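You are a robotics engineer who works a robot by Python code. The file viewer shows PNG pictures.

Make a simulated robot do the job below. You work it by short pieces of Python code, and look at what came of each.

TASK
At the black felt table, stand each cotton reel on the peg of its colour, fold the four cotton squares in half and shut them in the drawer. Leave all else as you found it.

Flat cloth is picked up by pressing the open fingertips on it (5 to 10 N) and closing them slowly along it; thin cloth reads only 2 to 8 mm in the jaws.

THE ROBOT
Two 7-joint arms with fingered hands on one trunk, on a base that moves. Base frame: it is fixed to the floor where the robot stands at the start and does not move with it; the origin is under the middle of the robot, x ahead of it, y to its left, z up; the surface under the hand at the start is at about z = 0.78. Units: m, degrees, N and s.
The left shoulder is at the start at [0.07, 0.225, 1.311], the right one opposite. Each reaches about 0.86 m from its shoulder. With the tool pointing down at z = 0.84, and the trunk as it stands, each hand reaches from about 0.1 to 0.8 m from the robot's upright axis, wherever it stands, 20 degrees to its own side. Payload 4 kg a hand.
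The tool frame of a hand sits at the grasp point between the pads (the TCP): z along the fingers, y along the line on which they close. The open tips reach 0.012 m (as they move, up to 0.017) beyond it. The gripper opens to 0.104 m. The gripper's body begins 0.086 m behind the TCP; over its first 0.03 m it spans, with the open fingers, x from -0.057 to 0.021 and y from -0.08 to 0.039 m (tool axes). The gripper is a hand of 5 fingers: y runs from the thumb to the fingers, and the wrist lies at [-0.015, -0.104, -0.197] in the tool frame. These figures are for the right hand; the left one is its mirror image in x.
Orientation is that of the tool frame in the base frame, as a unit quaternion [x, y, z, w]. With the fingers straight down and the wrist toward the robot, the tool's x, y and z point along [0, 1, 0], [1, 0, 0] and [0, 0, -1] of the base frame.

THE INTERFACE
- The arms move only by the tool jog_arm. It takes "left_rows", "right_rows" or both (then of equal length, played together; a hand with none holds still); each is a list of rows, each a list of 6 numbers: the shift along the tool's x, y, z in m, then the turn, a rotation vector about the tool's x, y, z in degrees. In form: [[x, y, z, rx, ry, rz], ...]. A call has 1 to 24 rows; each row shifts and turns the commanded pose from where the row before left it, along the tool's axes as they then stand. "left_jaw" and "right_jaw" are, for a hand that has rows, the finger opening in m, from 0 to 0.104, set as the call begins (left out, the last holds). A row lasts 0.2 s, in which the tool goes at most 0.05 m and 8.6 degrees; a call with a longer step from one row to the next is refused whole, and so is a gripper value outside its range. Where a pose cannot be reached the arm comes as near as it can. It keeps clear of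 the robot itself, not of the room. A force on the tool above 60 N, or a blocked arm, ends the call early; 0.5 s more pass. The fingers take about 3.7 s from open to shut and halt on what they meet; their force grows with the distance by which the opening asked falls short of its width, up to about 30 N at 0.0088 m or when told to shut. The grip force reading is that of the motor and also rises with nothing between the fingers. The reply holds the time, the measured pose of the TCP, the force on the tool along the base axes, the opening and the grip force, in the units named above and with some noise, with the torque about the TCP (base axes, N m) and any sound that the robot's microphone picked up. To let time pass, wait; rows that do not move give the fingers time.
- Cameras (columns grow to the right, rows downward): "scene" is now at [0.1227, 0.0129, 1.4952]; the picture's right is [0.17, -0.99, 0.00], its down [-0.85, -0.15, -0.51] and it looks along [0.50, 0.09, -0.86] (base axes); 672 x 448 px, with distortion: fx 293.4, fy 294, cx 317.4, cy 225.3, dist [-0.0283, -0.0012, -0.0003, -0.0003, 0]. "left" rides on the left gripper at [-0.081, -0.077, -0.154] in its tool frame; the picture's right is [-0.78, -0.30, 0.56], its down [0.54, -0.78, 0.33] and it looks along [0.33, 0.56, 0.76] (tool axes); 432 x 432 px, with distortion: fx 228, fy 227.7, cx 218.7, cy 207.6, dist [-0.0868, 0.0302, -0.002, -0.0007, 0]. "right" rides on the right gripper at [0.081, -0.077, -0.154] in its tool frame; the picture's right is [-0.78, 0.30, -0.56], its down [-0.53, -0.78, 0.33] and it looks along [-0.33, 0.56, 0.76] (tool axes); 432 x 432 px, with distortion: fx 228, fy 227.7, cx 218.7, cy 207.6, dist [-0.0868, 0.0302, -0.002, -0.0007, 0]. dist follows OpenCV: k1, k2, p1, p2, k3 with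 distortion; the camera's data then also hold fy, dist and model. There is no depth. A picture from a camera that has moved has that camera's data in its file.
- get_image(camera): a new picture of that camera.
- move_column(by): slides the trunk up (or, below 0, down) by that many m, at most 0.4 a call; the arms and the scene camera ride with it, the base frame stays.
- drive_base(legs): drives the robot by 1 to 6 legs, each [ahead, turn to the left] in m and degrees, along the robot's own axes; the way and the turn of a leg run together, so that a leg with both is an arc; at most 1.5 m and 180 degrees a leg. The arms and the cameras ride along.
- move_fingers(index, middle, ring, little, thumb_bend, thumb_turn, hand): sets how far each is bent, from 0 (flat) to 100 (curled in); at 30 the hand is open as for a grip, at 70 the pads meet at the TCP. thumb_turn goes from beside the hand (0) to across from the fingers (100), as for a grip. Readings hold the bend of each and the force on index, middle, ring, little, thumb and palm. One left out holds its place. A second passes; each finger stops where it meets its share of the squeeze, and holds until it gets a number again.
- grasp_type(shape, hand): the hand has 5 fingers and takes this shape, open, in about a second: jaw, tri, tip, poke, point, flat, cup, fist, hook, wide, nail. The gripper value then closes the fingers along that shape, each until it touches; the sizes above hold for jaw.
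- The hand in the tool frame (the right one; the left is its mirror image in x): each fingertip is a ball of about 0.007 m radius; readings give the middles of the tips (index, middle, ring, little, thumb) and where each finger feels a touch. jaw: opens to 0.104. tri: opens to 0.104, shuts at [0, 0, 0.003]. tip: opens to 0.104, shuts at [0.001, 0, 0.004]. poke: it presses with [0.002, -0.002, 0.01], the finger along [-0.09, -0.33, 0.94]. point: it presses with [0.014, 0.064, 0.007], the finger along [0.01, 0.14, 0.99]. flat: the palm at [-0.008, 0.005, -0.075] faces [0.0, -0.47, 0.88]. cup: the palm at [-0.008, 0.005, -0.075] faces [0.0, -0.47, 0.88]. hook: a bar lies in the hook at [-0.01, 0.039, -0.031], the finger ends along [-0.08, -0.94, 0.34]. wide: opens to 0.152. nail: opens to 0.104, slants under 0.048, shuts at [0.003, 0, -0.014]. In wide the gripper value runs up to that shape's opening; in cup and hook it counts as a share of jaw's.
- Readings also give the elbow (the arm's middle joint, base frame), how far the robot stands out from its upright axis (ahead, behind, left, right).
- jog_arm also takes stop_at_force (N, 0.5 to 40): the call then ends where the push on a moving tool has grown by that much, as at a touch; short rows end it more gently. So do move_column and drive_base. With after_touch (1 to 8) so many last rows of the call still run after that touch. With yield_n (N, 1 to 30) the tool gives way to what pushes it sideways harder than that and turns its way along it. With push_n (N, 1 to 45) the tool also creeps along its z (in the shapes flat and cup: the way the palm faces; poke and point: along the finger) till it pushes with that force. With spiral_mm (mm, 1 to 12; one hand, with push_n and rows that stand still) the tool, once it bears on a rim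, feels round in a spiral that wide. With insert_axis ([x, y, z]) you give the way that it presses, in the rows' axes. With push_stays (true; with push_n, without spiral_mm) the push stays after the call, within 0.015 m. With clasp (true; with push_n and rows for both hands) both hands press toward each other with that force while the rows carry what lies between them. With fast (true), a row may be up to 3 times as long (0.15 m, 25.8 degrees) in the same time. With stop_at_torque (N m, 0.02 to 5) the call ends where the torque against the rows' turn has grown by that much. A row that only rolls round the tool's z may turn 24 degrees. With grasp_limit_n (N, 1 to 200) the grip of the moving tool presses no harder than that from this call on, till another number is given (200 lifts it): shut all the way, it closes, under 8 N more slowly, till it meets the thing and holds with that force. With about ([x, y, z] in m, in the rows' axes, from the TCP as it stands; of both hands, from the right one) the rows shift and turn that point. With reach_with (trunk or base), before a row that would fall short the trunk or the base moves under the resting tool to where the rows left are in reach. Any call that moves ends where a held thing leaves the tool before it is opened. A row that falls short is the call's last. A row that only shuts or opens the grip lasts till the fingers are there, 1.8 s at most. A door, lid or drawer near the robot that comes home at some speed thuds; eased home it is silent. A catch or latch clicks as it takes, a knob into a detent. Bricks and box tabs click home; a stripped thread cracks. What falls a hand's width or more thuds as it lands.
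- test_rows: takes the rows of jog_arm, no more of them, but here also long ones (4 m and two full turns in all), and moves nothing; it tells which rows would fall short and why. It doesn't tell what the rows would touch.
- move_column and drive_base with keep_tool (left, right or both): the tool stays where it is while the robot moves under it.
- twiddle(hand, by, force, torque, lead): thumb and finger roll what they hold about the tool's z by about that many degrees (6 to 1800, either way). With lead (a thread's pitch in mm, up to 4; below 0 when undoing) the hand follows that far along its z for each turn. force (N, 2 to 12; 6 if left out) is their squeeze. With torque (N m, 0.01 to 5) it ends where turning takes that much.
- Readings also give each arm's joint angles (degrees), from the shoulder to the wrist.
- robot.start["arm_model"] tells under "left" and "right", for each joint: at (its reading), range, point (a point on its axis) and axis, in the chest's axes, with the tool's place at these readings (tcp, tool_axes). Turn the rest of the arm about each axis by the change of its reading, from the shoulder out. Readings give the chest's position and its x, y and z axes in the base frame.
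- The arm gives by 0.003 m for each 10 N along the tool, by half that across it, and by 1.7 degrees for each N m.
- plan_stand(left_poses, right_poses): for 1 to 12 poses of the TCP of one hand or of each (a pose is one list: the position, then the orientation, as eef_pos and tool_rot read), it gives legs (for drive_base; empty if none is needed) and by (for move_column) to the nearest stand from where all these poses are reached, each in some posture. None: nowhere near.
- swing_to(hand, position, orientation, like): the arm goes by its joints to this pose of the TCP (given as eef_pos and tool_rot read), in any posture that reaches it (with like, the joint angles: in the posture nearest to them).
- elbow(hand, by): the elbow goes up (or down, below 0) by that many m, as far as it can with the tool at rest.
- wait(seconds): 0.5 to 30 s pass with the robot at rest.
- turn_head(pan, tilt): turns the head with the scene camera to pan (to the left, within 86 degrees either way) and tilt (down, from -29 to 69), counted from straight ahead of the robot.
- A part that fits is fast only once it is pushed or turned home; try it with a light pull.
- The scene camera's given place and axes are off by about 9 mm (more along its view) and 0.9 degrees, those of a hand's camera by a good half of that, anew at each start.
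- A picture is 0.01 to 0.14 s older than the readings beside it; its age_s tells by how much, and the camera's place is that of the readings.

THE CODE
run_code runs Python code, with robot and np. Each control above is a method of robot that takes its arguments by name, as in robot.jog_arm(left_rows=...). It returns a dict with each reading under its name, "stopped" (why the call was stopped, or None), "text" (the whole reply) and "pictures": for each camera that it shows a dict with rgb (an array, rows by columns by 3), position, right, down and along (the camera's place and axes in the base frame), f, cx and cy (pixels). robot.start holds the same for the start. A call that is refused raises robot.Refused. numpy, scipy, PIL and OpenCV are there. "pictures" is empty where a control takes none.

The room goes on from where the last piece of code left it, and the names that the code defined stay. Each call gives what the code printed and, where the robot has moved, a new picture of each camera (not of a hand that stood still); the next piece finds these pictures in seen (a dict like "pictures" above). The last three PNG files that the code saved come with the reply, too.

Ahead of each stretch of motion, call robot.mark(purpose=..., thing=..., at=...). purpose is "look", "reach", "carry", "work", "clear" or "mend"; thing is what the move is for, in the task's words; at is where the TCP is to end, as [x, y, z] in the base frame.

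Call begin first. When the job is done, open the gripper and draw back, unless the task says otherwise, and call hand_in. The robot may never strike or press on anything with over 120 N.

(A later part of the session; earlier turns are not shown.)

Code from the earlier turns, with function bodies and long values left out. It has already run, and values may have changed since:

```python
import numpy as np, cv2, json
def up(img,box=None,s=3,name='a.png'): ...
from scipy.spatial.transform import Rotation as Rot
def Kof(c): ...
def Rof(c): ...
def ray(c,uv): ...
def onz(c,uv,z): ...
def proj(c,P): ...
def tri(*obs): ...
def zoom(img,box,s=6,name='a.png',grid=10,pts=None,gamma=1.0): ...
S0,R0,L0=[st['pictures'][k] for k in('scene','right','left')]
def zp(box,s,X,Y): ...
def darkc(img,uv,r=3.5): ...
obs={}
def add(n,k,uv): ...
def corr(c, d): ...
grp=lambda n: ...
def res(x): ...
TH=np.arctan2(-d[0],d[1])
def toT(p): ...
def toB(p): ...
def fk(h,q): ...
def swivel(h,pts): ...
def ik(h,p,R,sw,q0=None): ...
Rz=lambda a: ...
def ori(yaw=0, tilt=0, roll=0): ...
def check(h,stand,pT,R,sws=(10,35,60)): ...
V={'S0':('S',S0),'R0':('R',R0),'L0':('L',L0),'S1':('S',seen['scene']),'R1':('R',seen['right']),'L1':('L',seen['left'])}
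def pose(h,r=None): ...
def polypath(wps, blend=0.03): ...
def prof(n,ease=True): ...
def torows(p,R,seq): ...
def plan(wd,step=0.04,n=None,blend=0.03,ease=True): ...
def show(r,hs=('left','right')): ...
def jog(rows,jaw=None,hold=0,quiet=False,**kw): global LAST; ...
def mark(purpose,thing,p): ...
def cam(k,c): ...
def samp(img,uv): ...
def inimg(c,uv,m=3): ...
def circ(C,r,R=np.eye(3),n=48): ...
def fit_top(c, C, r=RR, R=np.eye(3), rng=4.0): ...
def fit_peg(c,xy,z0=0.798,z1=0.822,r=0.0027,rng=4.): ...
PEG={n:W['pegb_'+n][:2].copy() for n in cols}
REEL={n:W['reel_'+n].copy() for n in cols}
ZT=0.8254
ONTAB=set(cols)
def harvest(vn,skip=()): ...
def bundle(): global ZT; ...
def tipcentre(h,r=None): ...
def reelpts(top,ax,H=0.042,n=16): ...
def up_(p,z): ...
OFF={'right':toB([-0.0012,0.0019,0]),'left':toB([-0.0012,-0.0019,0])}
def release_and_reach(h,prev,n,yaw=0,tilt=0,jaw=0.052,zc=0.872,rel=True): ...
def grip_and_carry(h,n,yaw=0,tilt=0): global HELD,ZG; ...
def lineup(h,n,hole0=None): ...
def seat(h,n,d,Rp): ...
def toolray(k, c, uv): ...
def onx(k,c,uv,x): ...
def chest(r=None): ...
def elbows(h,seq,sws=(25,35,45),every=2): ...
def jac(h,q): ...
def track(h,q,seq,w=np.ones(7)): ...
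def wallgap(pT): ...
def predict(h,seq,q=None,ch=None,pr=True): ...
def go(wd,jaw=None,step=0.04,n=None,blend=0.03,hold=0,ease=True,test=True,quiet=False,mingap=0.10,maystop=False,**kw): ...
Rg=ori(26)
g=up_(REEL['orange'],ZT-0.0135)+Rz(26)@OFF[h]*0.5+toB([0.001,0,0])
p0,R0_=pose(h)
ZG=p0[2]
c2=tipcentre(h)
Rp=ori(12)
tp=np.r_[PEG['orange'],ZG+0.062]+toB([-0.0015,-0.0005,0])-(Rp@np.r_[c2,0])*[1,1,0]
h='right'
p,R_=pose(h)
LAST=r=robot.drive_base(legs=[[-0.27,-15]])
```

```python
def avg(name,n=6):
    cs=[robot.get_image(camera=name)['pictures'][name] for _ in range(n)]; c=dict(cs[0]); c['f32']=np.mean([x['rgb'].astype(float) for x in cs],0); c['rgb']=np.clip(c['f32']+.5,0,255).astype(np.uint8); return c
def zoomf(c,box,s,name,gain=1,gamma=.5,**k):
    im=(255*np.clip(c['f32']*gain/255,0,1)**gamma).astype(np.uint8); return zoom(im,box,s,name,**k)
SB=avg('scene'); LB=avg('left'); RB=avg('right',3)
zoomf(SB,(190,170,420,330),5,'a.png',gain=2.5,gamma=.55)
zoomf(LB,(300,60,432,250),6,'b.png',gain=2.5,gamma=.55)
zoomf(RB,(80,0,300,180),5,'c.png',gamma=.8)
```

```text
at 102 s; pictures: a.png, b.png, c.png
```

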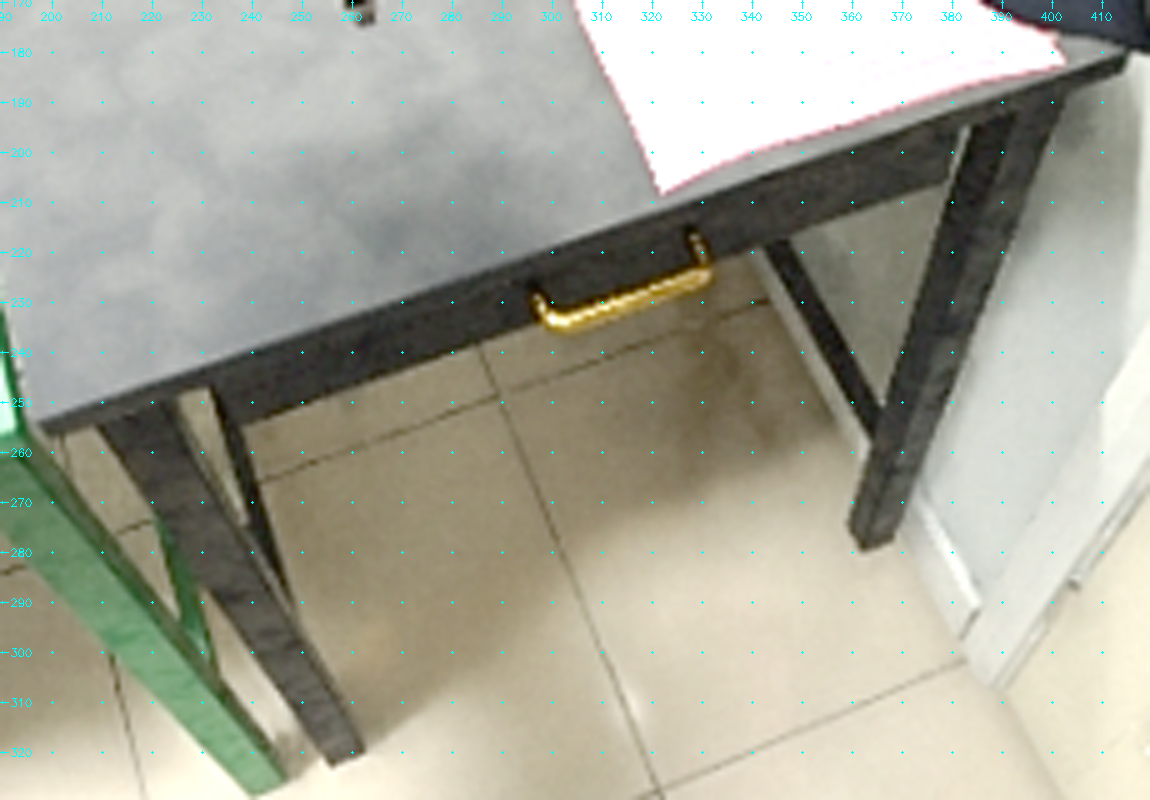

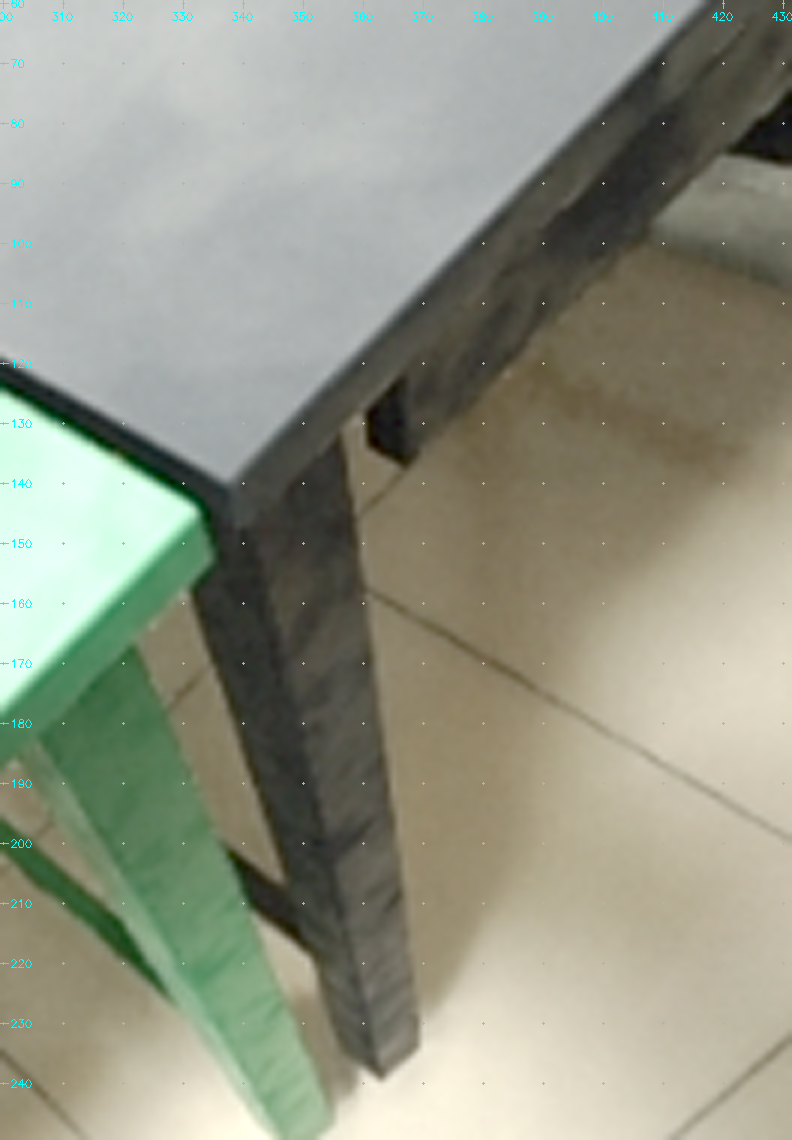

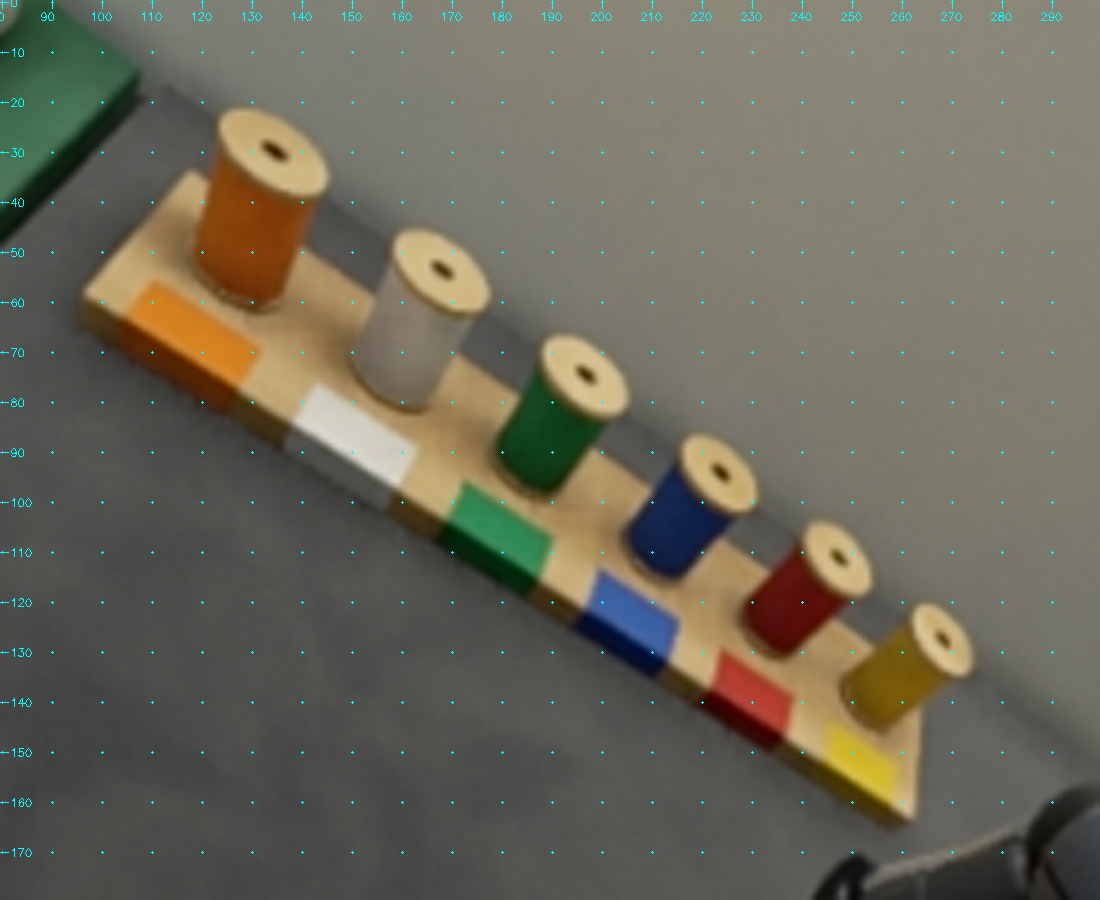

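```python
bundle()
sb=cam('S',SB); lb=cam('L',LB); rb=cam('R',RB); s0=cam('S',S0); s3=cam('S',V['S3'][1])
def onu(c,uv,u):
    o,d=ray(c,uv); o,d=toT(o),toT(d); return o+d*(u-o[0])/d[0]
B=(190,170,420,330)
print('table corners',toT(onz(sb,zp(B,5,40,426),.786)),toT(onz(sb,zp(B,5,1127,52),.786)),toT(onz(lb,zp((300,60),6,231,484),.786)))
P,e=tri((sb,zp(B,5,40,426)),(lb,zp((300,60),6,231,484)),(cam('L',L0),obs['tab_fl']['L'])); print('tab_fl',toT(P),e)
print('pink fl',toT(onz(sb,zp(B,5,662,196),.787)),toT(onz(rb,(227,365),.787)))
P,e=tri((sb,zp(B,5,243,427)),(lb,zp((300,60),6,407,466))); print('drawer bottom left',toT(P),e); uf=toT(P)[0]
print('bottom right',onu(sb,zp(B,5,948,180),uf),'top edge thickness',onu(lb,zp((300,60),6,238,530),.331))
print('post feet',onu(sb,zp(B,5,533,285),uf),onu(sb,zp(B,5,692,231),uf))
for nm,a,b in(('bar left',zp(B,5,552,324),(294.5,302.7)),('bar right',zp(B,5,704,274),(328.3,303.6))):
    P,e=tri((sb,a),(s0,b)); print(nm,toT(P),e)
for uv in[(385,297),(390,308),(383,297)]: print('frame foot',toT(onz(sb,uv,0)))
zoom(s3['rgb'],(330,300,440,360),8,'a.png',gamma=.5)
zoomf(SB,(380,0,672,448),2.5,'b.png',gain=1.3,gamma=.7,grid=20)
```

```text
S [-0.4049  0.1658  0.1938] [-0.0009  0.0058 -0.0022]
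R [ 0.3157 -0.0947 -0.0801] [-0.0001  0.0019  0.0022]
L [-0.0027  0.0644  0.1066] [-0.0005  0.0022 -0.0129]
ZT 0.8307 +-0.0030 rms 0.37
orange peg [0.7336 0.2793] [0.0014 0.0014] reel [0.3679 0.0492 0.8307]
white peg [0.7338 0.2254] [0.0013 0.0014] reel [0.4068 0.1931 0.8307]
green peg [0.7339 0.1715] [0.0013 0.0014] reel [0.4876 0.2488 0.8307]
blue peg [0.7341 0.1175] [0.0014 0.0014] reel [0.5224 0.0506 0.8307]
red peg [0.7342 0.0636] [0.0014 0.0014] reel [0.638  0.1753 0.8307]
yellow peg [0.7344 0.0097] [0.0015 0.0014] reel [ 0.7625 -0.0949  0.8307]
table corners [0.3247 0.3325 0.786 ] [ 0.3303 -0.292   0.786 ] [0.3271 0.3353 0.786 ]
tab_fl [0.329  0.3342 0.7814] [0.0012, 0.0009, 0.0012]
pink fl [ 0.3366 -0.0028  0.787 ] [ 0.3381 -0.0052  0.787 ]
drawer bottom left [0.3608 0.2512 0.6578] [0.0002, 0.0002]
bottom right [ 0.3608 -0.2159  0.6621] top edge thickness [0.331  0.3339 0.7608]
post feet [0.3608 0.0675 0.7041] [ 0.3608 -0.0336  0.7041]
bar left [0.3343 0.0644 0.698 ] [0.0013, 0.0013]
bar right [ 0.3325 -0.0289  0.7004] [0.0003, 0.0003]
frame foot [ 0.2347 -0.3153  0.    ]
frame foot [ 0.1764 -0.3108  0.    ]
frame foot [ 0.2385 -0.306   0.    ]
at 102 s; pictures: a.png, b.png
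```

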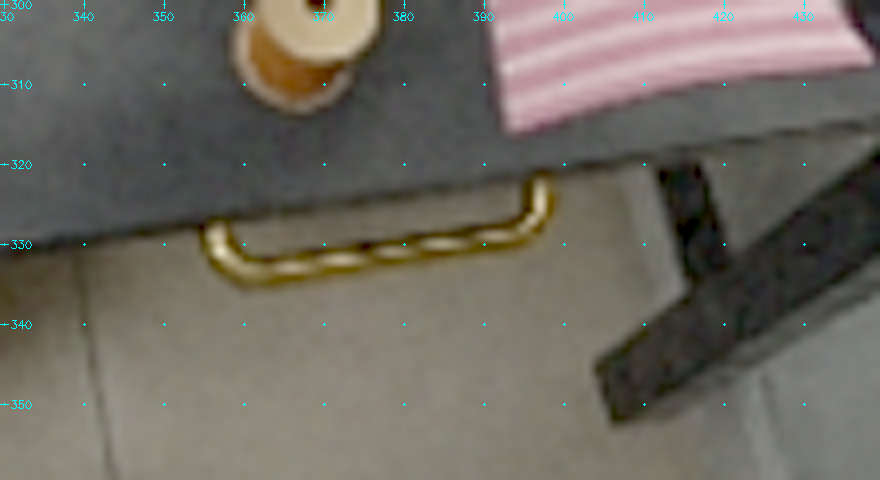

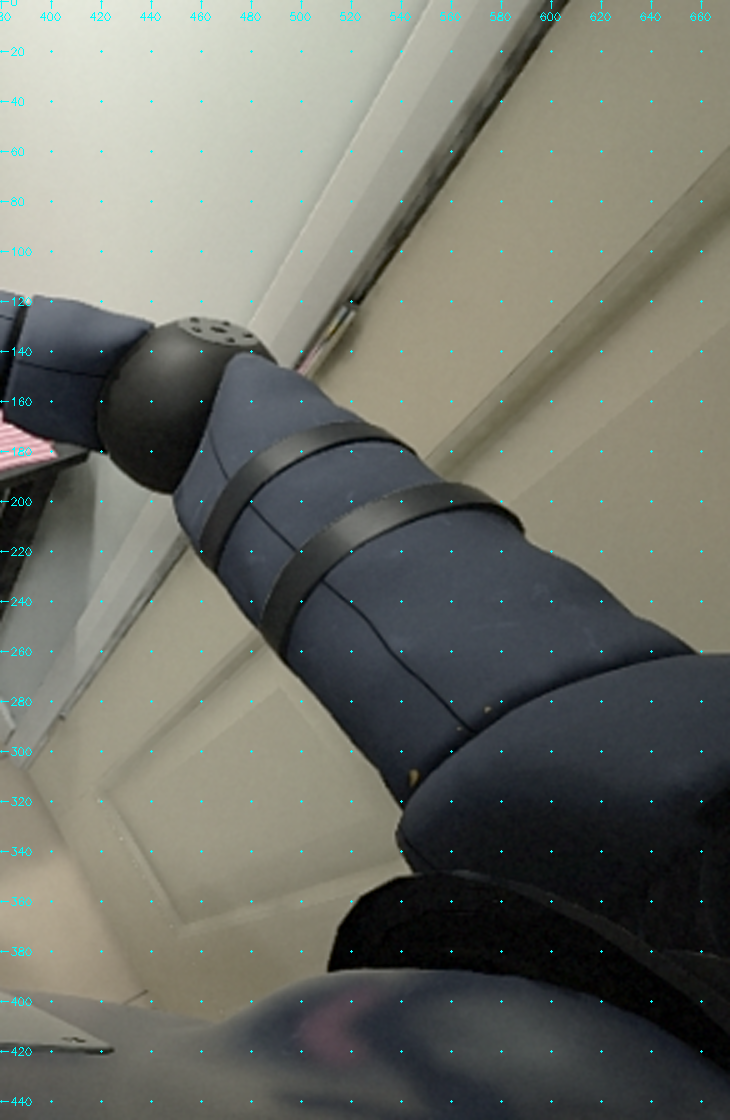

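```python
def wallgap(pT):
    u,v=pT[:2]
    return min(v+0.305 if u>0.16 else v+0.312, np.hypot(max(0.16-u,u-0.25,0),max(v+0.288,0)))
BAR=np.array([0.331,0.017,0.702])
c_,Rc_=chest(); p,R_=pose('right')
for sw0 in(74,50,35):
    q0,e,pts=ik('right',Rc_.T@(p-c_),Rc_.T@R_,sw0,LAST['right_joint angles']); print('start sw',sw0,np.round(q0),toT(c_+Rc_@pts[3]))
    wp={'right':[(toB([0.30,0.04,0.93]),ori(0,55)),(toB([0.265,0.017,0.82]),ori(0,82))]}
    rows,seq=plan(wp,0.04,blend=0.05); _,_,q=predict('right',seq['right'],q=q0)
    for dz in(-0.10,):
        ch=(c_+[0,0,dz],Rc_)
        sq=[(toB([u,0.017,0.702]),ori(0,82)) for u in np.r_[np.linspace(.265,.335,4),np.linspace(.335,.05,12)]]
        predict('right',sq,q=q,ch=ch)
pl,Rl=pose('left')
rows,seq=plan({'left':[(toB([0.30,0.30,1.02]),ori(-30))]}); predict('left',seq['left'])
```

```text
start sw 74 [ 70.   5. -82.  70.  36. -71.  65.] [ 0.1117 -0.1006  1.132 ]
  pred right elbow gap 0.071 at [-0.033 -0.241  1.058] wrist gap 0.308 low [-0.051 -0.166  0.983] end sw 90 margin j6 21 q [  34.   24. -107.   67.  -89.  -94.  143.]
  pred right elbow gap 0.119 at [-0.147 -0.193  0.868] wrist gap 0.292 low [-0.147 -0.193  0.868] end sw 69 margin j6 1 q [  19.   33. -116.   80. -103. -114.  132.]
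start sw 50 [ 58.   1. -61.  70.  20. -77.  52.] [ 0.09   -0.0728  1.0728]
  pred right elbow gap 0.098 at [-0.115 -0.214  0.989] wrist gap 0.308 low [-0.112 -0.155  0.953] end sw 65 margin j2 26 q [  20.   24.  -81.   67. -110.  -80.  146.]
  pred right elbow gap 0.125 at [-0.226 -0.187  0.863] wrist gap 0.292 low [-0.113 -0.145  0.848] end sw 45 margin j7 16 q [   1.   36.  -87.   80. -120.  -99.  138.]
start sw 35 [ 51.  -3. -49.  70.  10. -80.  43.] [ 0.0754 -0.0436  1.0444]
  pred right elbow gap 0.144 at [-0.141 -0.168  0.954] wrist gap 0.308 low [-0.144 -0.136  0.938] end sw 51 margin j2 21 q [  12.   22.  -65.   67. -122.  -73.  149.]
  pred right elbow gap 0.144 at [-0.269 -0.168  0.862] wrist gap 0.292 low [-0.137 -0.124  0.835] end sw 30 margin j7 13 q [ -10.   34.  -70.   80. -130.  -91.  144.]
  pred left elbow gap 0.891 at [0.115 0.602 1.044] wrist gap 0.653 low [0.115 0.602 1.044] end sw 49 margin j4 9 q [ 32.  43. -25. 131.  44. -95.  32.]
at 102 s; pictures: none, as the robot has not moved
```

```python
def palmup(pitch=12,yaw=0):
    a=np.radians(pitch); z=np.array([np.cos(a),0,-np.sin(a)]); y=np.array([-np.sin(a),0,-np.cos(a)])
    return Rz(np.degrees(TH)+yaw)@np.c_[np.cross(y,z),y,z]
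def rollax(R,a): return R@Rot.from_rotvec(np.radians(a)*np.array([0,.6023,.7983])).as_matrix()
print(np.round(Rz(-np.degrees(TH))@rollax(ori(0),90),2))
for sw0 in(50,40):
  for sg in(1,-1):
    q0,e,pts=ik('right',Rc_.T@(p-c_),Rc_.T@R_,sw0,LAST['right_joint angles']); print('start sw',sw0,sg,np.round(q0),toT(c_+Rc_@pts[3]))
    wp={'right':[(toB([0.33,0.05,0.89]),rollax(ori(0),sg*70)),(toB([0.26,0.017,0.79]),rollax(ori(0),sg*135)),(toB([0.275,0.017,0.708]),palmup(12))]}
    rows,seq=plan(wp,0.048,blend=0.05); _,_,q=predict('right',seq['right'],q=q0); print(len(rows['right']))
    sq=[(toB([u,0.017,0.702]),palmup(12)) for u in np.r_[np.linspace(.275,.335,4),np.linspace(.335,.05,12)]]
    predict('right',sq,q=q)
```

```text
[[ 0.8   0.36  0.48]
 [-0.   -0.8   0.6 ]
 [ 0.6  -0.48 -0.64]]
start sw 50 1 [ 58.   1. -61.  70.  20. -77.  52.] [ 0.09   -0.0728  1.0728]
  pred right elbow gap 0.177 at [-0.058 -0.135  0.964] wrist gap 0.291 low [-0.212 -0.01   0.913] end sw -21 margin j7 2 q [ -8. -12.  -7.  88.  -6. -40. 170.]
24
  pred right elbow gap 0.365 at [-0.394  0.053  0.993] wrist gap 0.320 low [-0.177  0.058  0.92 ] end sw -44 margin j7 0 q [-44.  -2.  -9. 109.  -1. -25. 169.]
start sw 50 -1 [ 58.   1. -61.  70.  20. -77.  52.] [ 0.09   -0.0728  1.0728]
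  pred right elbow gap 0.102 at [ 0.037 -0.21   1.1  ] wrist gap 0.325 low [ 0.087 -0.085  1.072] end sw 112 margin j3 15 q [  62.   19. -132.   88.   -2.  -52.  -60.]
26
  pred right elbow gap 0.109 at [-0.025 -0.203  1.025] wrist gap 0.320 low [-0.025 -0.203  1.025] end sw 86 margin j3 6 q [  46.   28. -141.  109.  -24.  -80.  -53.]
start sw 40 1 [ 53.  -2. -53.  70.  13. -79.  46.] [ 0.0803 -0.0542  1.0529]
  pred right elbow gap 0.218 at [-0.027 -0.094  0.965] wrist gap 0.291 low [-0.181 -0.018  0.912] end sw -35 margin j2 2 q [ -9. -21.   3.  88.  -4. -39. 155.]
24
  pred right elbow gap 0.403 at [-0.385  0.091  0.999] wrist gap 0.320 low [-0.166  0.101  0.933] end sw -53 margin j2 1 q [-45.  -9.  -4. 109.  11. -25. 151.]
start sw 40 -1 [ 53.  -2. -53.  70.  13. -79.  46.] [ 0.0803 -0.0542  1.0529]
  pred right elbow gap 0.098 at [ 0.014 -0.214  1.073] wrist gap 0.325 low [ 0.069 -0.092  1.049] end sw 102 margin j2 22 q [  57.   23. -123.   88.   -3.  -52.  -69.]
26
  pred right elbow gap 0.092 at [-0.061 -0.22   1.017] wrist gap 0.320 low [-0.061 -0.22   1.017] end sw 77 margin j3 15 q [  40.   33. -132.  109.  -28.  -76.  -60.]
at 102 s; pictures: none, as the robot has not moved
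```

```python
def jointpath(h,qa,qb,ch=None,n=9):
    c,Rc=ch or chest()
    for t in np.linspace(0,1,n):
        P,R,pts=fk(h,(1-t)*np.array(qa)+t*np.array(qb)); E=toT(c+Rc@pts[3]); cm=P+R@np.array([.081 if h=='right' else -.081,-.077,-.154])
        print('   tcp',np.round(toT(c+Rc@P),3),'z',np.round(toT(Rc@R[:,2]),2),'cam',np.round(toT(c+Rc@cm),3),'wrist',np.round(toT(c+Rc@pts[5]),3),'elbow',np.round(E,3),'gap %.3f'%wallgap(E))
PRE=toB([0.265,0.017,0.83]); RH=ori(0,82)
for sw in(15,25):
    qb,e,pts=ik('right',Rc_.T@(PRE-c_),Rc_.T@RH,sw,[-5,15,-20,70,20,70,-10]); print(sw,np.round(qb),e)
    jointpath('right',LAST['right_joint angles'],qb)
    sq=[(toB([u,0.017,0.702]),RH) for u in np.r_[np.linspace(.265,.335,4),np.linspace(.335,.05,12)]]
    predict('right',sq,q=qb,ch=(c_+[0,0,-.10],Rc_))
```

```text
15 [ -4.  10. -30.  71.  22.  58. -14.] 3.3481008985878974e-13
   tcp [0.434 0.117 0.919] z [-0. -0. -1.] cam [0.372 0.211 1.072] wrist [0.329 0.121 1.116] elbow [ 0.112 -0.101  1.132] gap 0.193
   tcp [0.431 0.168 0.887] z [ 0.05  0.19 -0.98] cam [0.342 0.216 1.048] wrist [0.318 0.112 1.071] elbow [ 0.09  -0.099  1.085] gap 0.201
   tcp [0.427 0.203 0.871] z [ 0.14  0.36 -0.92] cam [0.312 0.209 1.022] wrist [0.302 0.101 1.025] elbow [ 0.062 -0.096  1.043] gap 0.215
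   tcp [0.422 0.218 0.864] z [ 0.28  0.49 -0.82] cam [0.282 0.195 0.99 ] wrist [0.281 0.087 0.977] elbow [ 0.028 -0.092  1.005] gap 0.220
   tcp [0.415 0.209 0.86 ] z [ 0.44  0.56 -0.7 ] cam [0.251 0.178 0.952] wrist [0.252 0.072 0.929] elbow [-0.011 -0.087  0.973] gap 0.225
   tcp [0.4   0.18  0.855] z [ 0.63  0.55 -0.56] cam [0.219 0.16  0.909] wrist [0.216 0.055 0.881] elbow [-0.055 -0.08   0.947] gap 0.232
   tcp [0.373 0.134 0.848] z [ 0.8   0.43 -0.41] cam [0.184 0.142 0.863] wrist [0.172 0.038 0.834] elbow [-0.103 -0.074  0.929] gap 0.238
   tcp [0.329 0.077 0.838] z [ 0.93  0.24 -0.28] cam [0.145 0.122 0.817] wrist [0.118 0.02  0.791] elbow [-0.152 -0.066  0.918] gap 0.246
   tcp [0.265 0.017 0.83 ] z [ 0.99  0.   -0.14] cam [0.102 0.098 0.775] wrist [0.055 0.002 0.754] elbow [-0.203 -0.059  0.915] gap 0.253
  pred right elbow gap 0.236 at [-0.348 -0.076  0.86 ] wrist gap 0.292 low [-0.186 -0.053  0.814] end sw -7 margin j2 26 q [-30.  19. -31.  80.  19.  77. -16.]
25 [ -0.  15. -39.  71.  33.  61. -20.] 2.0439084499896122e-13
   tcp [0.434 0.117 0.919] z [-0. -0. -1.] cam [0.372 0.211 1.072] wrist [0.329 0.121 1.116] elbow [ 0.112 -0.101  1.132] gap 0.193
   tcp [0.428 0.165 0.882] z [ 0.04  0.18 -0.98] cam [0.34  0.212 1.044] wrist [0.317 0.109 1.068] elbow [ 0.09  -0.103  1.087] gap 0.198
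   tcp [0.421 0.198 0.861] z [ 0.12  0.35 -0.93] cam [0.308 0.204 1.014] wrist [0.301 0.095 1.02 ] elbow [ 0.063 -0.103  1.046] gap 0.209
   tcp [0.413 0.213 0.851] z [ 0.25  0.48 -0.84] cam [0.276 0.189 0.981] wrist [0.278 0.081 0.97 ] elbow [ 0.03  -0.102  1.009] gap 0.210
   tcp [0.404 0.208 0.847] z [ 0.41  0.56 -0.72] cam [0.243 0.172 0.941] wrist [0.248 0.066 0.921] elbow [-0.008 -0.1    0.978] gap 0.212
   tcp [0.39  0.181 0.844] z [ 0.6   0.55 -0.57] cam [0.209 0.156 0.899] wrist [0.211 0.05  0.874] elbow [-0.051 -0.097  0.953] gap 0.215
   tcp [0.365 0.137 0.84 ] z [ 0.78  0.45 -0.43] cam [0.175 0.139 0.855] wrist [0.166 0.034 0.829] elbow [-0.096 -0.094  0.935] gap 0.218
   tcp [0.324 0.08  0.835] z [ 0.92  0.26 -0.28] cam [0.14  0.121 0.813] wrist [0.114 0.018 0.789] elbow [-0.144 -0.09   0.924] gap 0.222
   tcp [0.265 0.017 0.83 ] z [ 0.99  0.   -0.14] cam [0.102 0.098 0.775] wrist [0.055 0.002 0.754] elbow [-0.193 -0.086  0.92 ] gap 0.226
  pred right elbow gap 0.203 at [-0.331 -0.109  0.86 ] wrist gap 0.292 low [-0.176 -0.076  0.818] end sw 4 margin j2 29 q [-25.  25. -41.  80.  29.  80. -23.]
at 102 s; pictures: none, as the robot has not moved
```

```python
qb,e,pts=ik('right',Rc_.T@(PRE-c_),Rc_.T@RH,22,[-5,15,-20,70,20,70,-10])
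mark('reach','drawer handle',toB(BAR))
LAST=r=robot.swing_to(hand='right',position=[float(v) for v in PRE],orientation=[float(v) for v in Rot.from_matrix(RH).as_quat()],like=[float(v) for v in qb]); show(r,['right'])
assert not r['stopped']
mark('reach','cotton squares',toB([0.32,0.30,1.02]))
r=go({'left':[(toB([0.32,0.30,1.02]),ori(-30))]},jaw=0.06,step=0.045)
mark('reach','drawer handle',toB(BAR))
LAST=r=robot.move_column(by=-0.10); show(r)
```

```text
Traceback (most recent call last):
  File "code37", line 4, in <module>
    LAST=r=robot.swing_to(hand='right',position=[float(v) for v in PRE],orientation=[float(v) for v in Rot.from_matrix(RH).as_quat()],like=[float(v) for v in qb]); show(r,['right'])
           ~~~~~~~~~~~~~~^^^^^^^^^^^^^^^^^^^^^^^^^^^^^^^^^^^^^^^^^^^^^^^^^^^^^^^^^^^^^^^^^^^^^^^^^^^^^^^^^^^^^^^^^^^^^^^^^^^^^^^^^^^^^^^^^^^^^^^^^^^^^^^^^^^^^^^^^
Refused: it found no way there; nothing moved
at 102 s; pictures: scene
```

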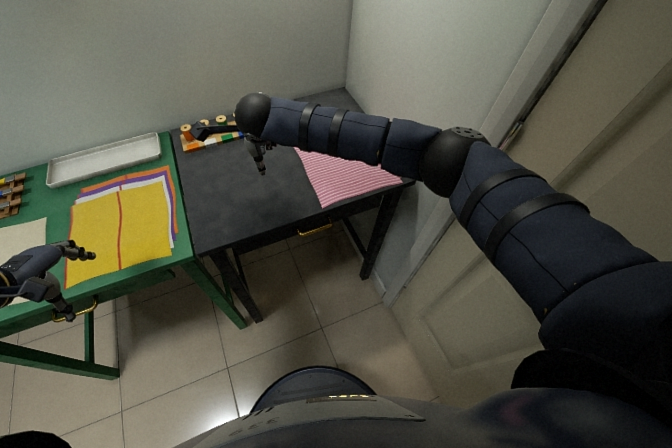

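```python
done=False
for P_,sw in(([0.25,0.017,0.87],25),([0.24,0.017,0.91],28)):
    PRE=toB(P_); qb,e,pts=ik('right',Rc_.T@(PRE-c_),Rc_.T@RH,sw,[-5,15,-20,70,20,70,-10]); print(np.round(qb)); jointpath('right',LAST['right_joint angles'],qb,n=6)
    try:
        LAST=r=robot.swing_to(hand='right',position=[float(v) for v in PRE],orientation=[float(v) for v in Rot.from_matrix(RH).as_quat()],like=[float(v) for v in qb]); show(r,['right']); done=True; break
    except robot.Refused as ex: print(ex)
```

```text
[ -5.  18. -38.  84.  36.  55. -25.]
   tcp [0.434 0.117 0.919] z [-0. -0. -1.] cam [0.372 0.211 1.072] wrist [0.329 0.121 1.116] elbow [ 0.112 -0.101  1.132] gap 0.193
   tcp [0.41  0.193 0.867] z [ 0.06  0.28 -0.96] cam [0.308 0.211 1.027] wrist [0.299 0.103 1.04 ] elbow [ 0.071 -0.107  1.058] gap 0.202
   tcp [0.388 0.224 0.856] z [ 0.25  0.52 -0.82] cam [0.248 0.189 0.98 ] wrist [0.256 0.082 0.966] elbow [ 0.012 -0.108  0.997] gap 0.204
   tcp [0.367 0.199 0.861] z [ 0.54  0.59 -0.6 ] cam [0.191 0.163 0.923] wrist [0.199 0.057 0.898] elbow [-0.059 -0.107  0.952] gap 0.205
   tcp [0.328 0.123 0.866] z [ 0.84  0.4  -0.36] cam [0.138 0.135 0.865] wrist [0.126 0.03  0.839] elbow [-0.139 -0.104  0.928] gap 0.208
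   tcp [0.25  0.017 0.87 ] z [ 0.99  0.   -0.14] cam [0.087 0.098 0.815] wrist [0.04  0.002 0.794] elbow [-0.222 -0.1    0.925] gap 0.212
it found no way there; nothing moved
[ -7.  23. -40.  95.  43.  51. -33.]
   tcp [0.434 0.117 0.919] z [-0. -0. -1.] cam [0.372 0.211 1.072] wrist [0.329 0.121 1.116] elbow [ 0.112 -0.101  1.132] gap 0.193
   tcp [0.397 0.196 0.866] z [ 0.04  0.28 -0.96] cam [0.298 0.211 1.028] wrist [0.292 0.103 1.041] elbow [ 0.068 -0.111  1.056] gap 0.199
   tcp [0.368 0.231 0.862] z [ 0.22  0.53 -0.82] cam [0.229 0.189 0.985] wrist [0.243 0.082 0.973] elbow [ 0.006 -0.117  0.995] gap 0.195
   tcp [0.344 0.207 0.878] z [ 0.52  0.61 -0.6 ] cam [0.169 0.162 0.938] wrist [0.183 0.057 0.914] elbow [-0.07  -0.12   0.953] gap 0.192
   tcp [0.309 0.129 0.895] z [ 0.83  0.43 -0.35] cam [0.119 0.136 0.891] wrist [0.111 0.03  0.866] elbow [-0.153 -0.121  0.932] gap 0.191
   tcp [0.24  0.017 0.91 ] z [ 0.99  0.   -0.14] cam [0.077 0.098 0.855] wrist [0.03  0.002 0.834] elbow [-0.237 -0.122  0.934] gap 0.190
it found no way there; nothing moved
at 102 s; pictures: scene
```

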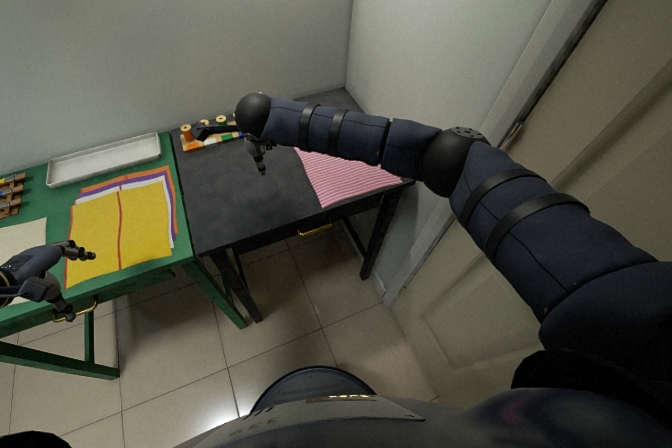

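```python
PRE=toB([0.265,0.017,0.83])
def jseq(h,qa,qb,n=8):
    c,Rc=chest(); o=[]
    for t in np.linspace(0,1,n+1)[1:]:
        P,R,_=fk(h,(1-t)*np.array(qa)+t*np.array(qb)); o.append((c+Rc@P,Rc@R))
    return o
p,R_=pose('right')
for sw0 in(74,50,40):
    q0,e,pts=ik('right',Rc_.T@(p-c_),Rc_.T@R_,sw0,LAST['right_joint angles'])
    for sw in(15,):
        qb,e,pts=ik('right',Rc_.T@(PRE-c_),Rc_.T@RH,sw,[-5,15,-20,70,20,70,-10])
        w=jseq('right',q0,qb); w[-1]=(PRE,RH)
        rows,seq=plan({'right':w},0.04,blend=0.02); print('start',sw0,len(rows['right'])); _,_,q=predict('right',seq['right'],q=q0)
        sq=[(toB([u,0.017,0.702]),RH) for u in np.r_[np.linspace(.265,.335,4),np.linspace(.335,.05,12)]]
        predict('right',sq,q=q,ch=(c_+[0,0,-.10],Rc_))
        if sw0==74: print(robot.test_rows(right_rows=rows['right'][:24])['text'])
```

```text
start 74 20
  pred right elbow gap 0.192 at [ 0.106 -0.104  1.12 ] wrist gap 0.308 low [-0.179  0.014  0.913] end sw -15 margin j2 17 q [ -9.  -6.  -5.  71. -14.  57.   7.]
  pred right elbow gap 0.328 at [-0.116  0.016  0.821] wrist gap 0.292 low [-0.191  0.024  0.814] end sw -41 margin j2 15 q [-36.  -1.  -3.  80. -12.  76.   7.]
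every row is in reach
right fingertips at the last pose, as now bent (base frame): [[0.266, 0.064, 0.862], [0.268, 0.046, 0.862], [0.207, 0.021, 0.832], [0.202, 0.01, 0.831], [0.257, 0.054, 0.798]]
start 50 18
  pred right elbow gap 0.213 at [ 0.017 -0.099  0.997] wrist gap 0.306 low [-0.178  0.01   0.913] end sw -14 margin j2 18 q [ -9.  -5.  -6.  71. -13.  57.   6.]
  pred right elbow gap 0.327 at [-0.116  0.015  0.821] wrist gap 0.292 low [-0.191  0.022  0.814] end sw -40 margin j2 15 q [-36.  -0.  -4.  80. -11.  75.   6.]
start 40 18
  pred right elbow gap 0.227 at [ 0.003 -0.085  0.982] wrist gap 0.306 low [-0.179  0.008  0.913] end sw -13 margin j2 18 q [ -9.  -5.  -7.  71. -11.  57.   5.]
  pred right elbow gap 0.324 at [-0.117  0.012  0.821] wrist gap 0.292 low [-0.192  0.019  0.814] end sw -38 margin j2 16 q [-36.   1.  -5.  80. -10.  75.   5.]
at 102 s; pictures: scene
```

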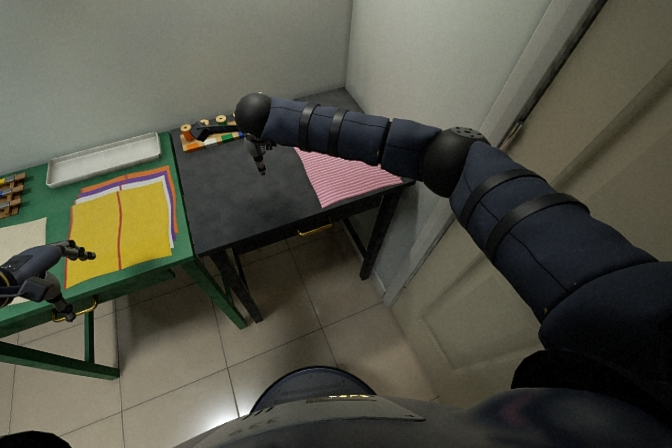

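```python
qb,e,pts=ik('right',Rc_.T@(PRE-c_),Rc_.T@RH,15,[-5,15,-20,70,20,70,-10])
w=jseq('right',LAST['right_joint angles'],qb); w[-1]=(PRE,RH)
mark('reach','drawer handle',toB(BAR))
r=go({'right':w,'left':[(toB([0.32,0.32,1.02]),ori(-30))]},jaw={'right':0.034,'left':0.06},step=0.04,blend=0.02)
LAST=r=robot.move_column(by=-0.10); show(r)
```

```text
pred right elbow gap 0.192 at [ 0.106 -0.104  1.12 ] wrist gap 0.308 low [-0.179  0.014  0.913] end sw -15 margin j2 17 q [ -9.  -6.  -5.  71. -14.  57.   7.]
right T [0.263  0.0167 0.8307] y [ 0.136 -0.002  0.991] z [ 0.991  0.001 -0.136] w 0.0321 grip 0.0 F [-1.4, -0.7, 0.1] ff [0.0, 0.0, 0.0, 0.1, 0.1, 0.0] elbowT [-0.214  0.004  0.913] sw -7 q [-8.2, -1.4, -11.8, 70.5, -4.5, 56.3, 1.1]
left T [0.3184 0.3202 1.0215] y [ 0.867 -0.498  0.002] z [ 0.001 -0.002 -1.   ] w 0.0602 grip 0.0 F [-0.9, 1.3, -0.8] ff [0.0, 0.0, 0.0, 0.1, 0.0, 0.1] elbowT [0.109 0.614 1.05 ] sw 50 q [31.0, 45.7, -21.8, 127.7, 46.7, -92.6, 28.5]
  > left joints allow a turn about the tool's z of: [210.0, -120.0]
  > right joints allow a turn about the tool's z of: [20.0, -100.0]
  > stops so far: 1
left T [0.3183 0.3204 0.9217] y [ 0.867 -0.498  0.002] z [ 0.001 -0.002 -1.   ] w 0.0602 grip 0.1 F [-0.8, 0.3, 0.9] ff [0.1, 0.1, 0.0, 0.0, 0.1, 0.0] elbowT [0.109 0.614 0.95 ] sw 50 q [31.0, 45.8, -21.8, 127.7, 46.8, -92.5, 28.6]
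right T [0.2634 0.0176 0.7314] y [ 0.138 -0.002  0.99 ] z [ 0.99   0.003 -0.138] w 0.0321 grip 0.1 F [-2.4, -1.2, 1.7] ff [0.1, 0.0, 0.0, 0.1, 0.1, 0.0] elbowT [-0.213  0.005  0.813] sw -7 q [-8.2, -1.5, -11.8, 70.7, -4.6, 56.1, 1.2]
  > stops so far: 1
at 108 s; pictures: scene, right, left
```

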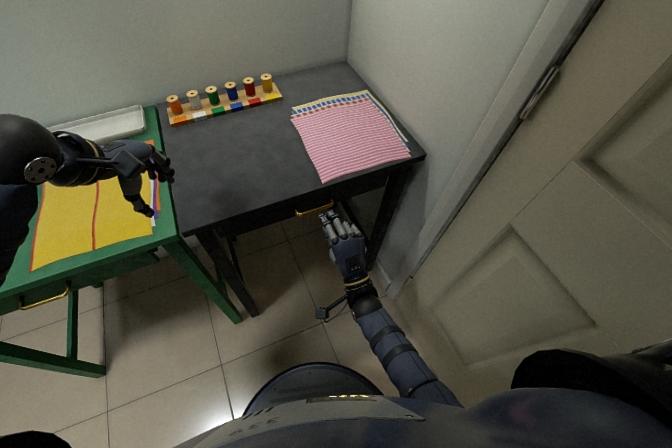

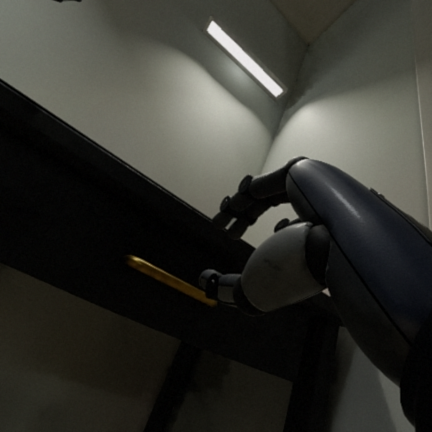

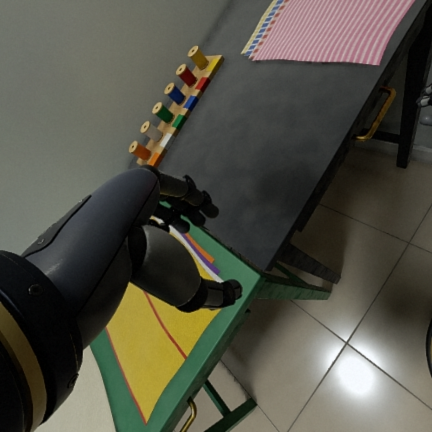

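```python
RC=avg('right');LC=avg('left');SC=avg('scene')
rc,lc,sc=cam('R',RC),cam('L',LC),cam('S',SC)
def line(u,z,v0=-.03,v1=.065,n=6): return [toB([u,v,z]) for v in np.linspace(v0,v1,n)]
pts=line(.331,.702)+line(.329,.784,-.1,.15)+line(.329,.761,-.1,.15)
zoomf(RC,(60,130,290,360),5,'a.png',gain=3,gamma=.55,pts=proj(rc,pts))
zoomf(LC,(320,40,432,170),8,'b.png',gain=2,gamma=.6,pts=proj(lc,pts))
zoomf(SC,(270,170,380,250),8,'c.png',gain=2,gamma=.6,pts=proj(sc,pts))
```

```text
at 108 s; pictures: a.png, b.png, c.png
```

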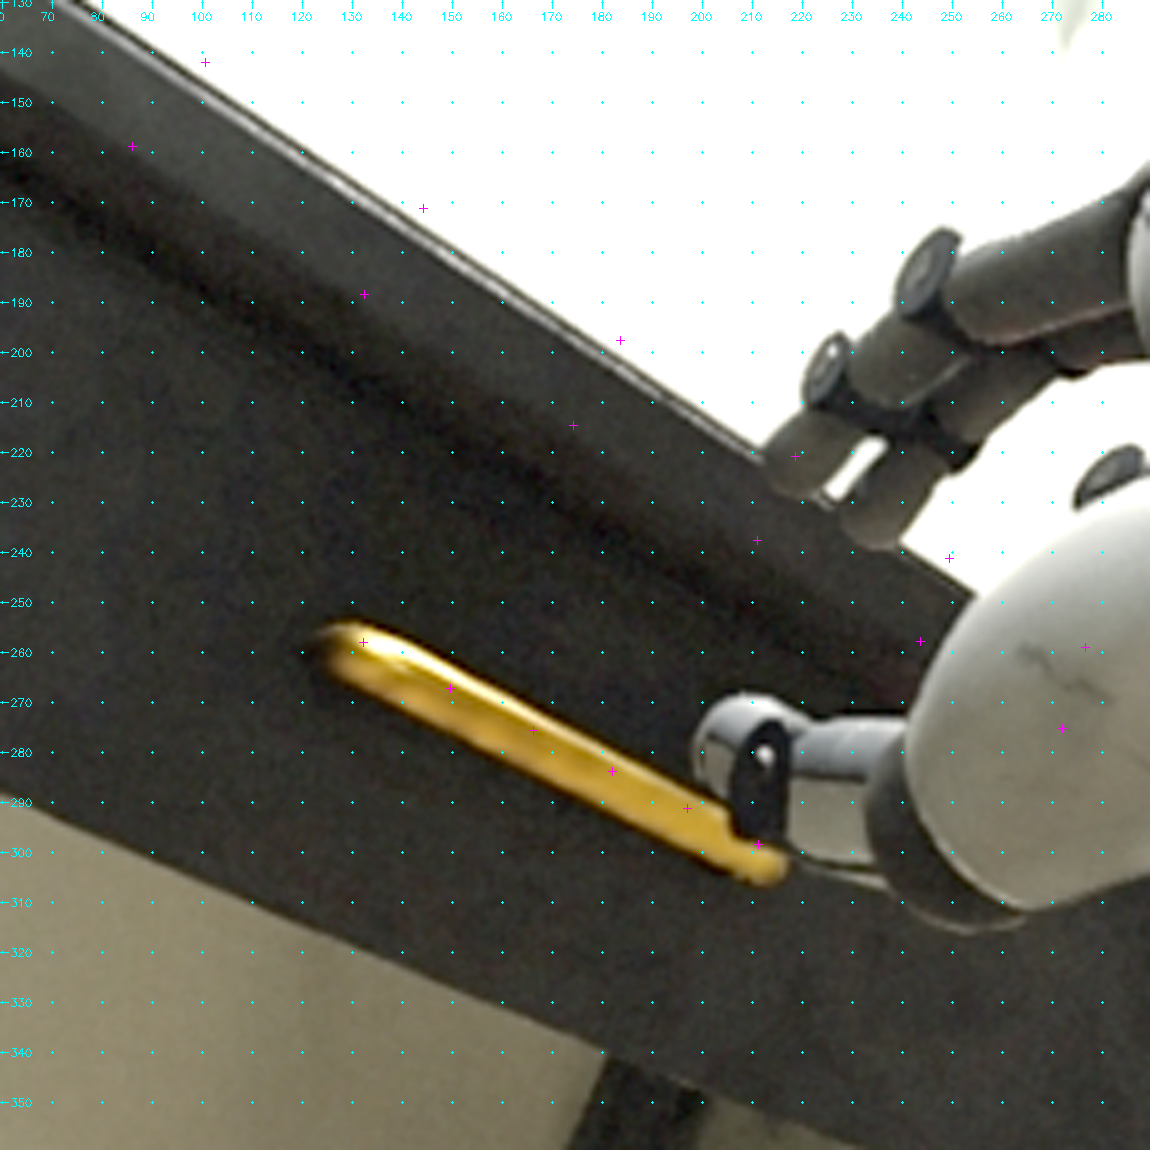

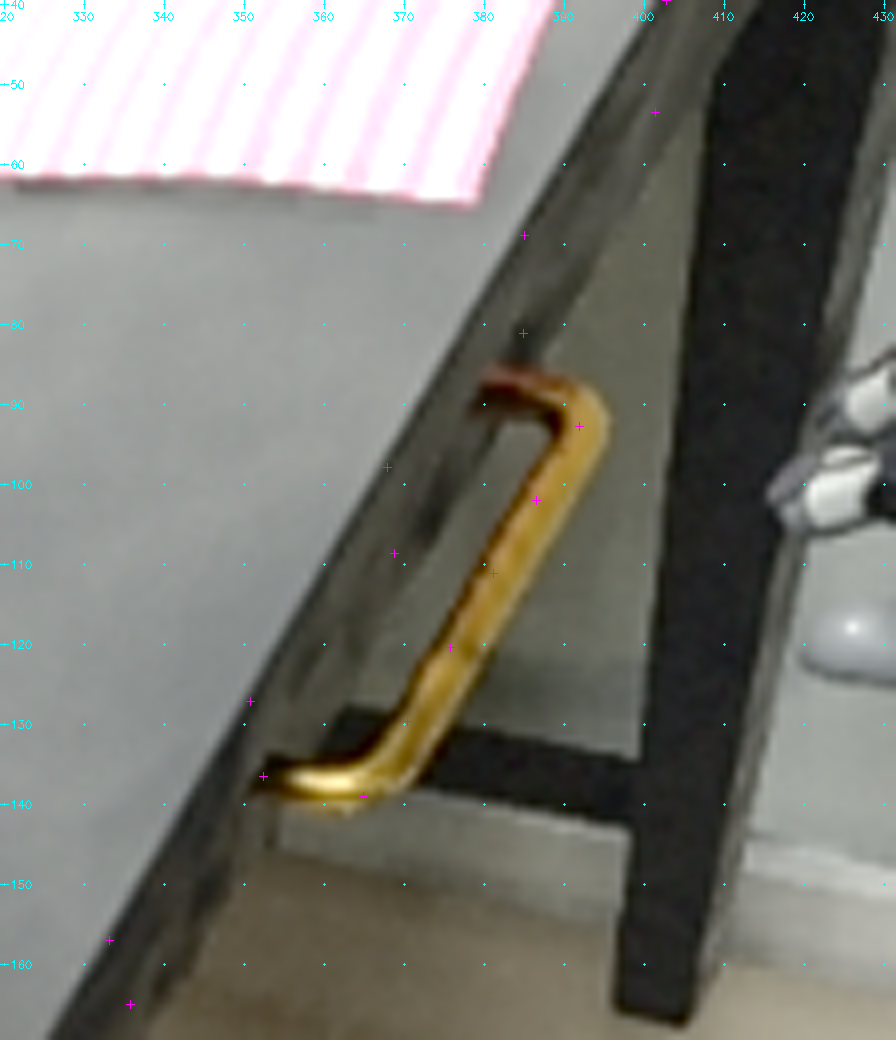

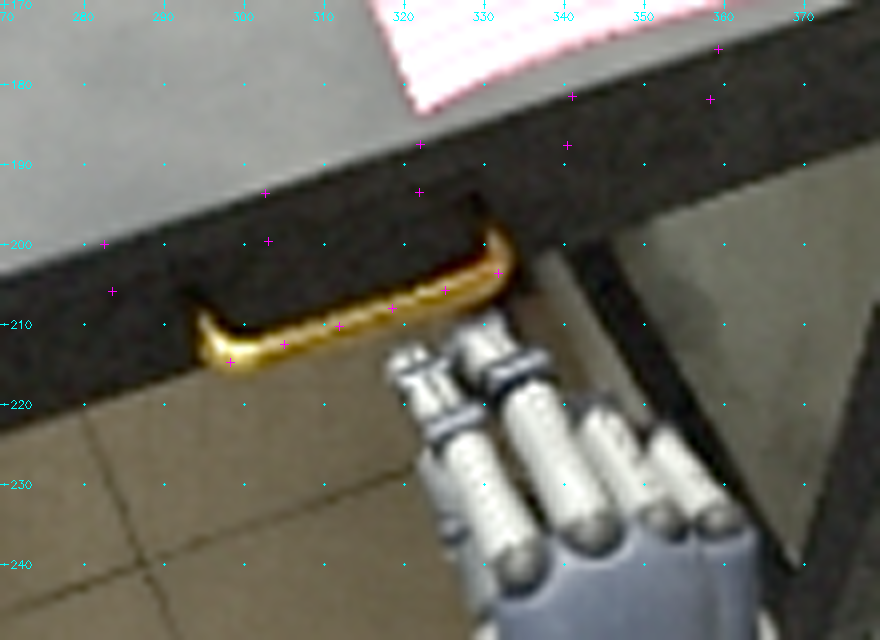

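```python
BAR=np.array([0.332,0.017,0.700]); g=toB(BAR+[0.004,0,0])
mark('reach','drawer handle',g)
r=go({'right':[(toB([0.295,0.017,0.700]),RH),(g,RH)]},step=0.018,blend=0.02)
r=jog({'right':[[0]*6]},jaw=0.0,hold=1,grasp_limit_n=200)
print(r['right_fingertips'],r.get('right_touch'))
```

```text
pred right elbow gap 0.313 at [-0.114  0.001  0.821] wrist gap 0.292 low [-0.185  0.004  0.813] end sw -6 margin j2 18 q [  9.  -5. -11.  44.  -4.  65.   0.]
right T [0.336  0.0158 0.6995] y [ 0.136 -0.002  0.991] z [ 0.991 -0.005 -0.136] w 0.0321 grip 0.0 F [-0.8, -1.3, 0.0] ff [0.0, 0.1, 0.1, 0.0, 0.0, 0.0] elbowT [-0.113 -0.017  0.821] sw 4 q [10.0, -1.5, -20.2, 44.3, 7.4, 65.2, -4.5]
  > right joints allow a turn about the tool's z of: [30.0, -320.0]
  > stops so far: 1
right T [0.3389 0.0151 0.697 ] y [ 0.14  -0.002  0.99 ] z [ 0.99  -0.007 -0.14 ] w 0.0 grip 29.6 F [6.8, -1.6, -0.7] ff [12.8, 0.1, 0.1, 0.1, 23.2, 0.1] elbowT [-0.11  -0.017  0.821] sw 4 q [10.4, -1.7, -20.2, 43.5, 7.4, 65.3, -4.5]
  > right joints allow a turn about the tool's z of: [30.0, -320.0]
  > stops so far: 1
[[0.0117, 0.0047, 0.0037], [-0.0091, 0.0011, 0.0014], [-0.0251, -0.0068, -0.059], [-0.0363, -0.0076, -0.0639], [0.0013, -0.0031, 0.0021]] [[0.0133, 0.0054, -0.0063], None, None, None, [0.0002, -0.0021, -0.0057]]
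at 112 s; pictures: scene, right
```

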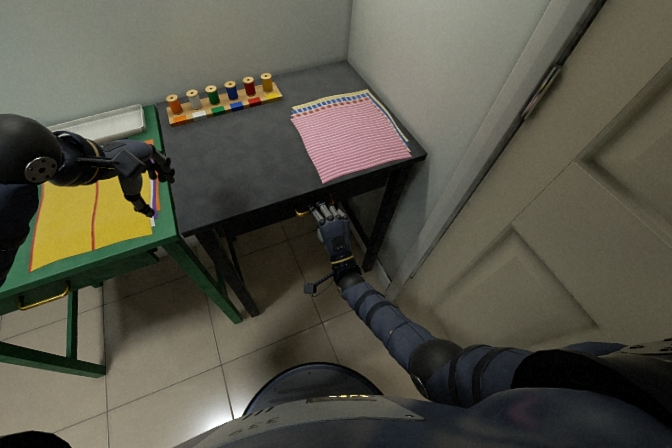

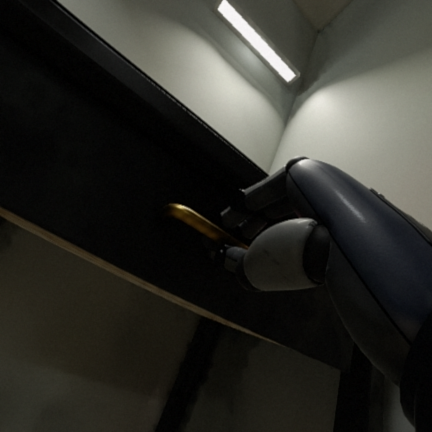

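```python
p,R_=pose('right'); HP0=p.copy(); q=p+toB([-0.16,0,0])
mark('work','drawer',q)
r=go({'right':[(q,R_)]},step=0.014)
print(r['right_fingertips'],r.get('right_touch'))
```

```text
pred right elbow gap 0.286 at [-0.267 -0.026  0.821] wrist gap 0.292 low [-0.182 -0.021  0.811] end sw 1 margin j2 22 q [-16.   6. -20.  71.   7.  66.  -6.]
right T [0.1805 0.0148 0.6957] y [ 0.144 -0.003  0.99 ] z [ 0.99  -0.007 -0.144] w 0.0 grip 30.0 F [7.1, 0.7, -1.8] ff [14.8, 0.0, 0.1, 0.0, 30.0, 0.0] elbowT [-0.267 -0.024  0.821] sw 1 q [-15.9, 6.3, -19.8, 70.7, 7.0, 65.6, -5.9]
  > right joints allow a turn about the tool's z of: [60.0, -290.0]
  > stops so far: 1
[[0.0076, 0.0042, 0.0036], [-0.0099, 0.0004, 0.0019], [-0.0252, -0.004, -0.0649], [-0.0368, -0.0052, -0.0708], [0.0011, -0.0017, 0.0023]] [[0.0065, 0.0039, -0.0029], None, None, None, [0.0001, -0.0014, -0.0038]]
at 115 s; pictures: scene, right
```

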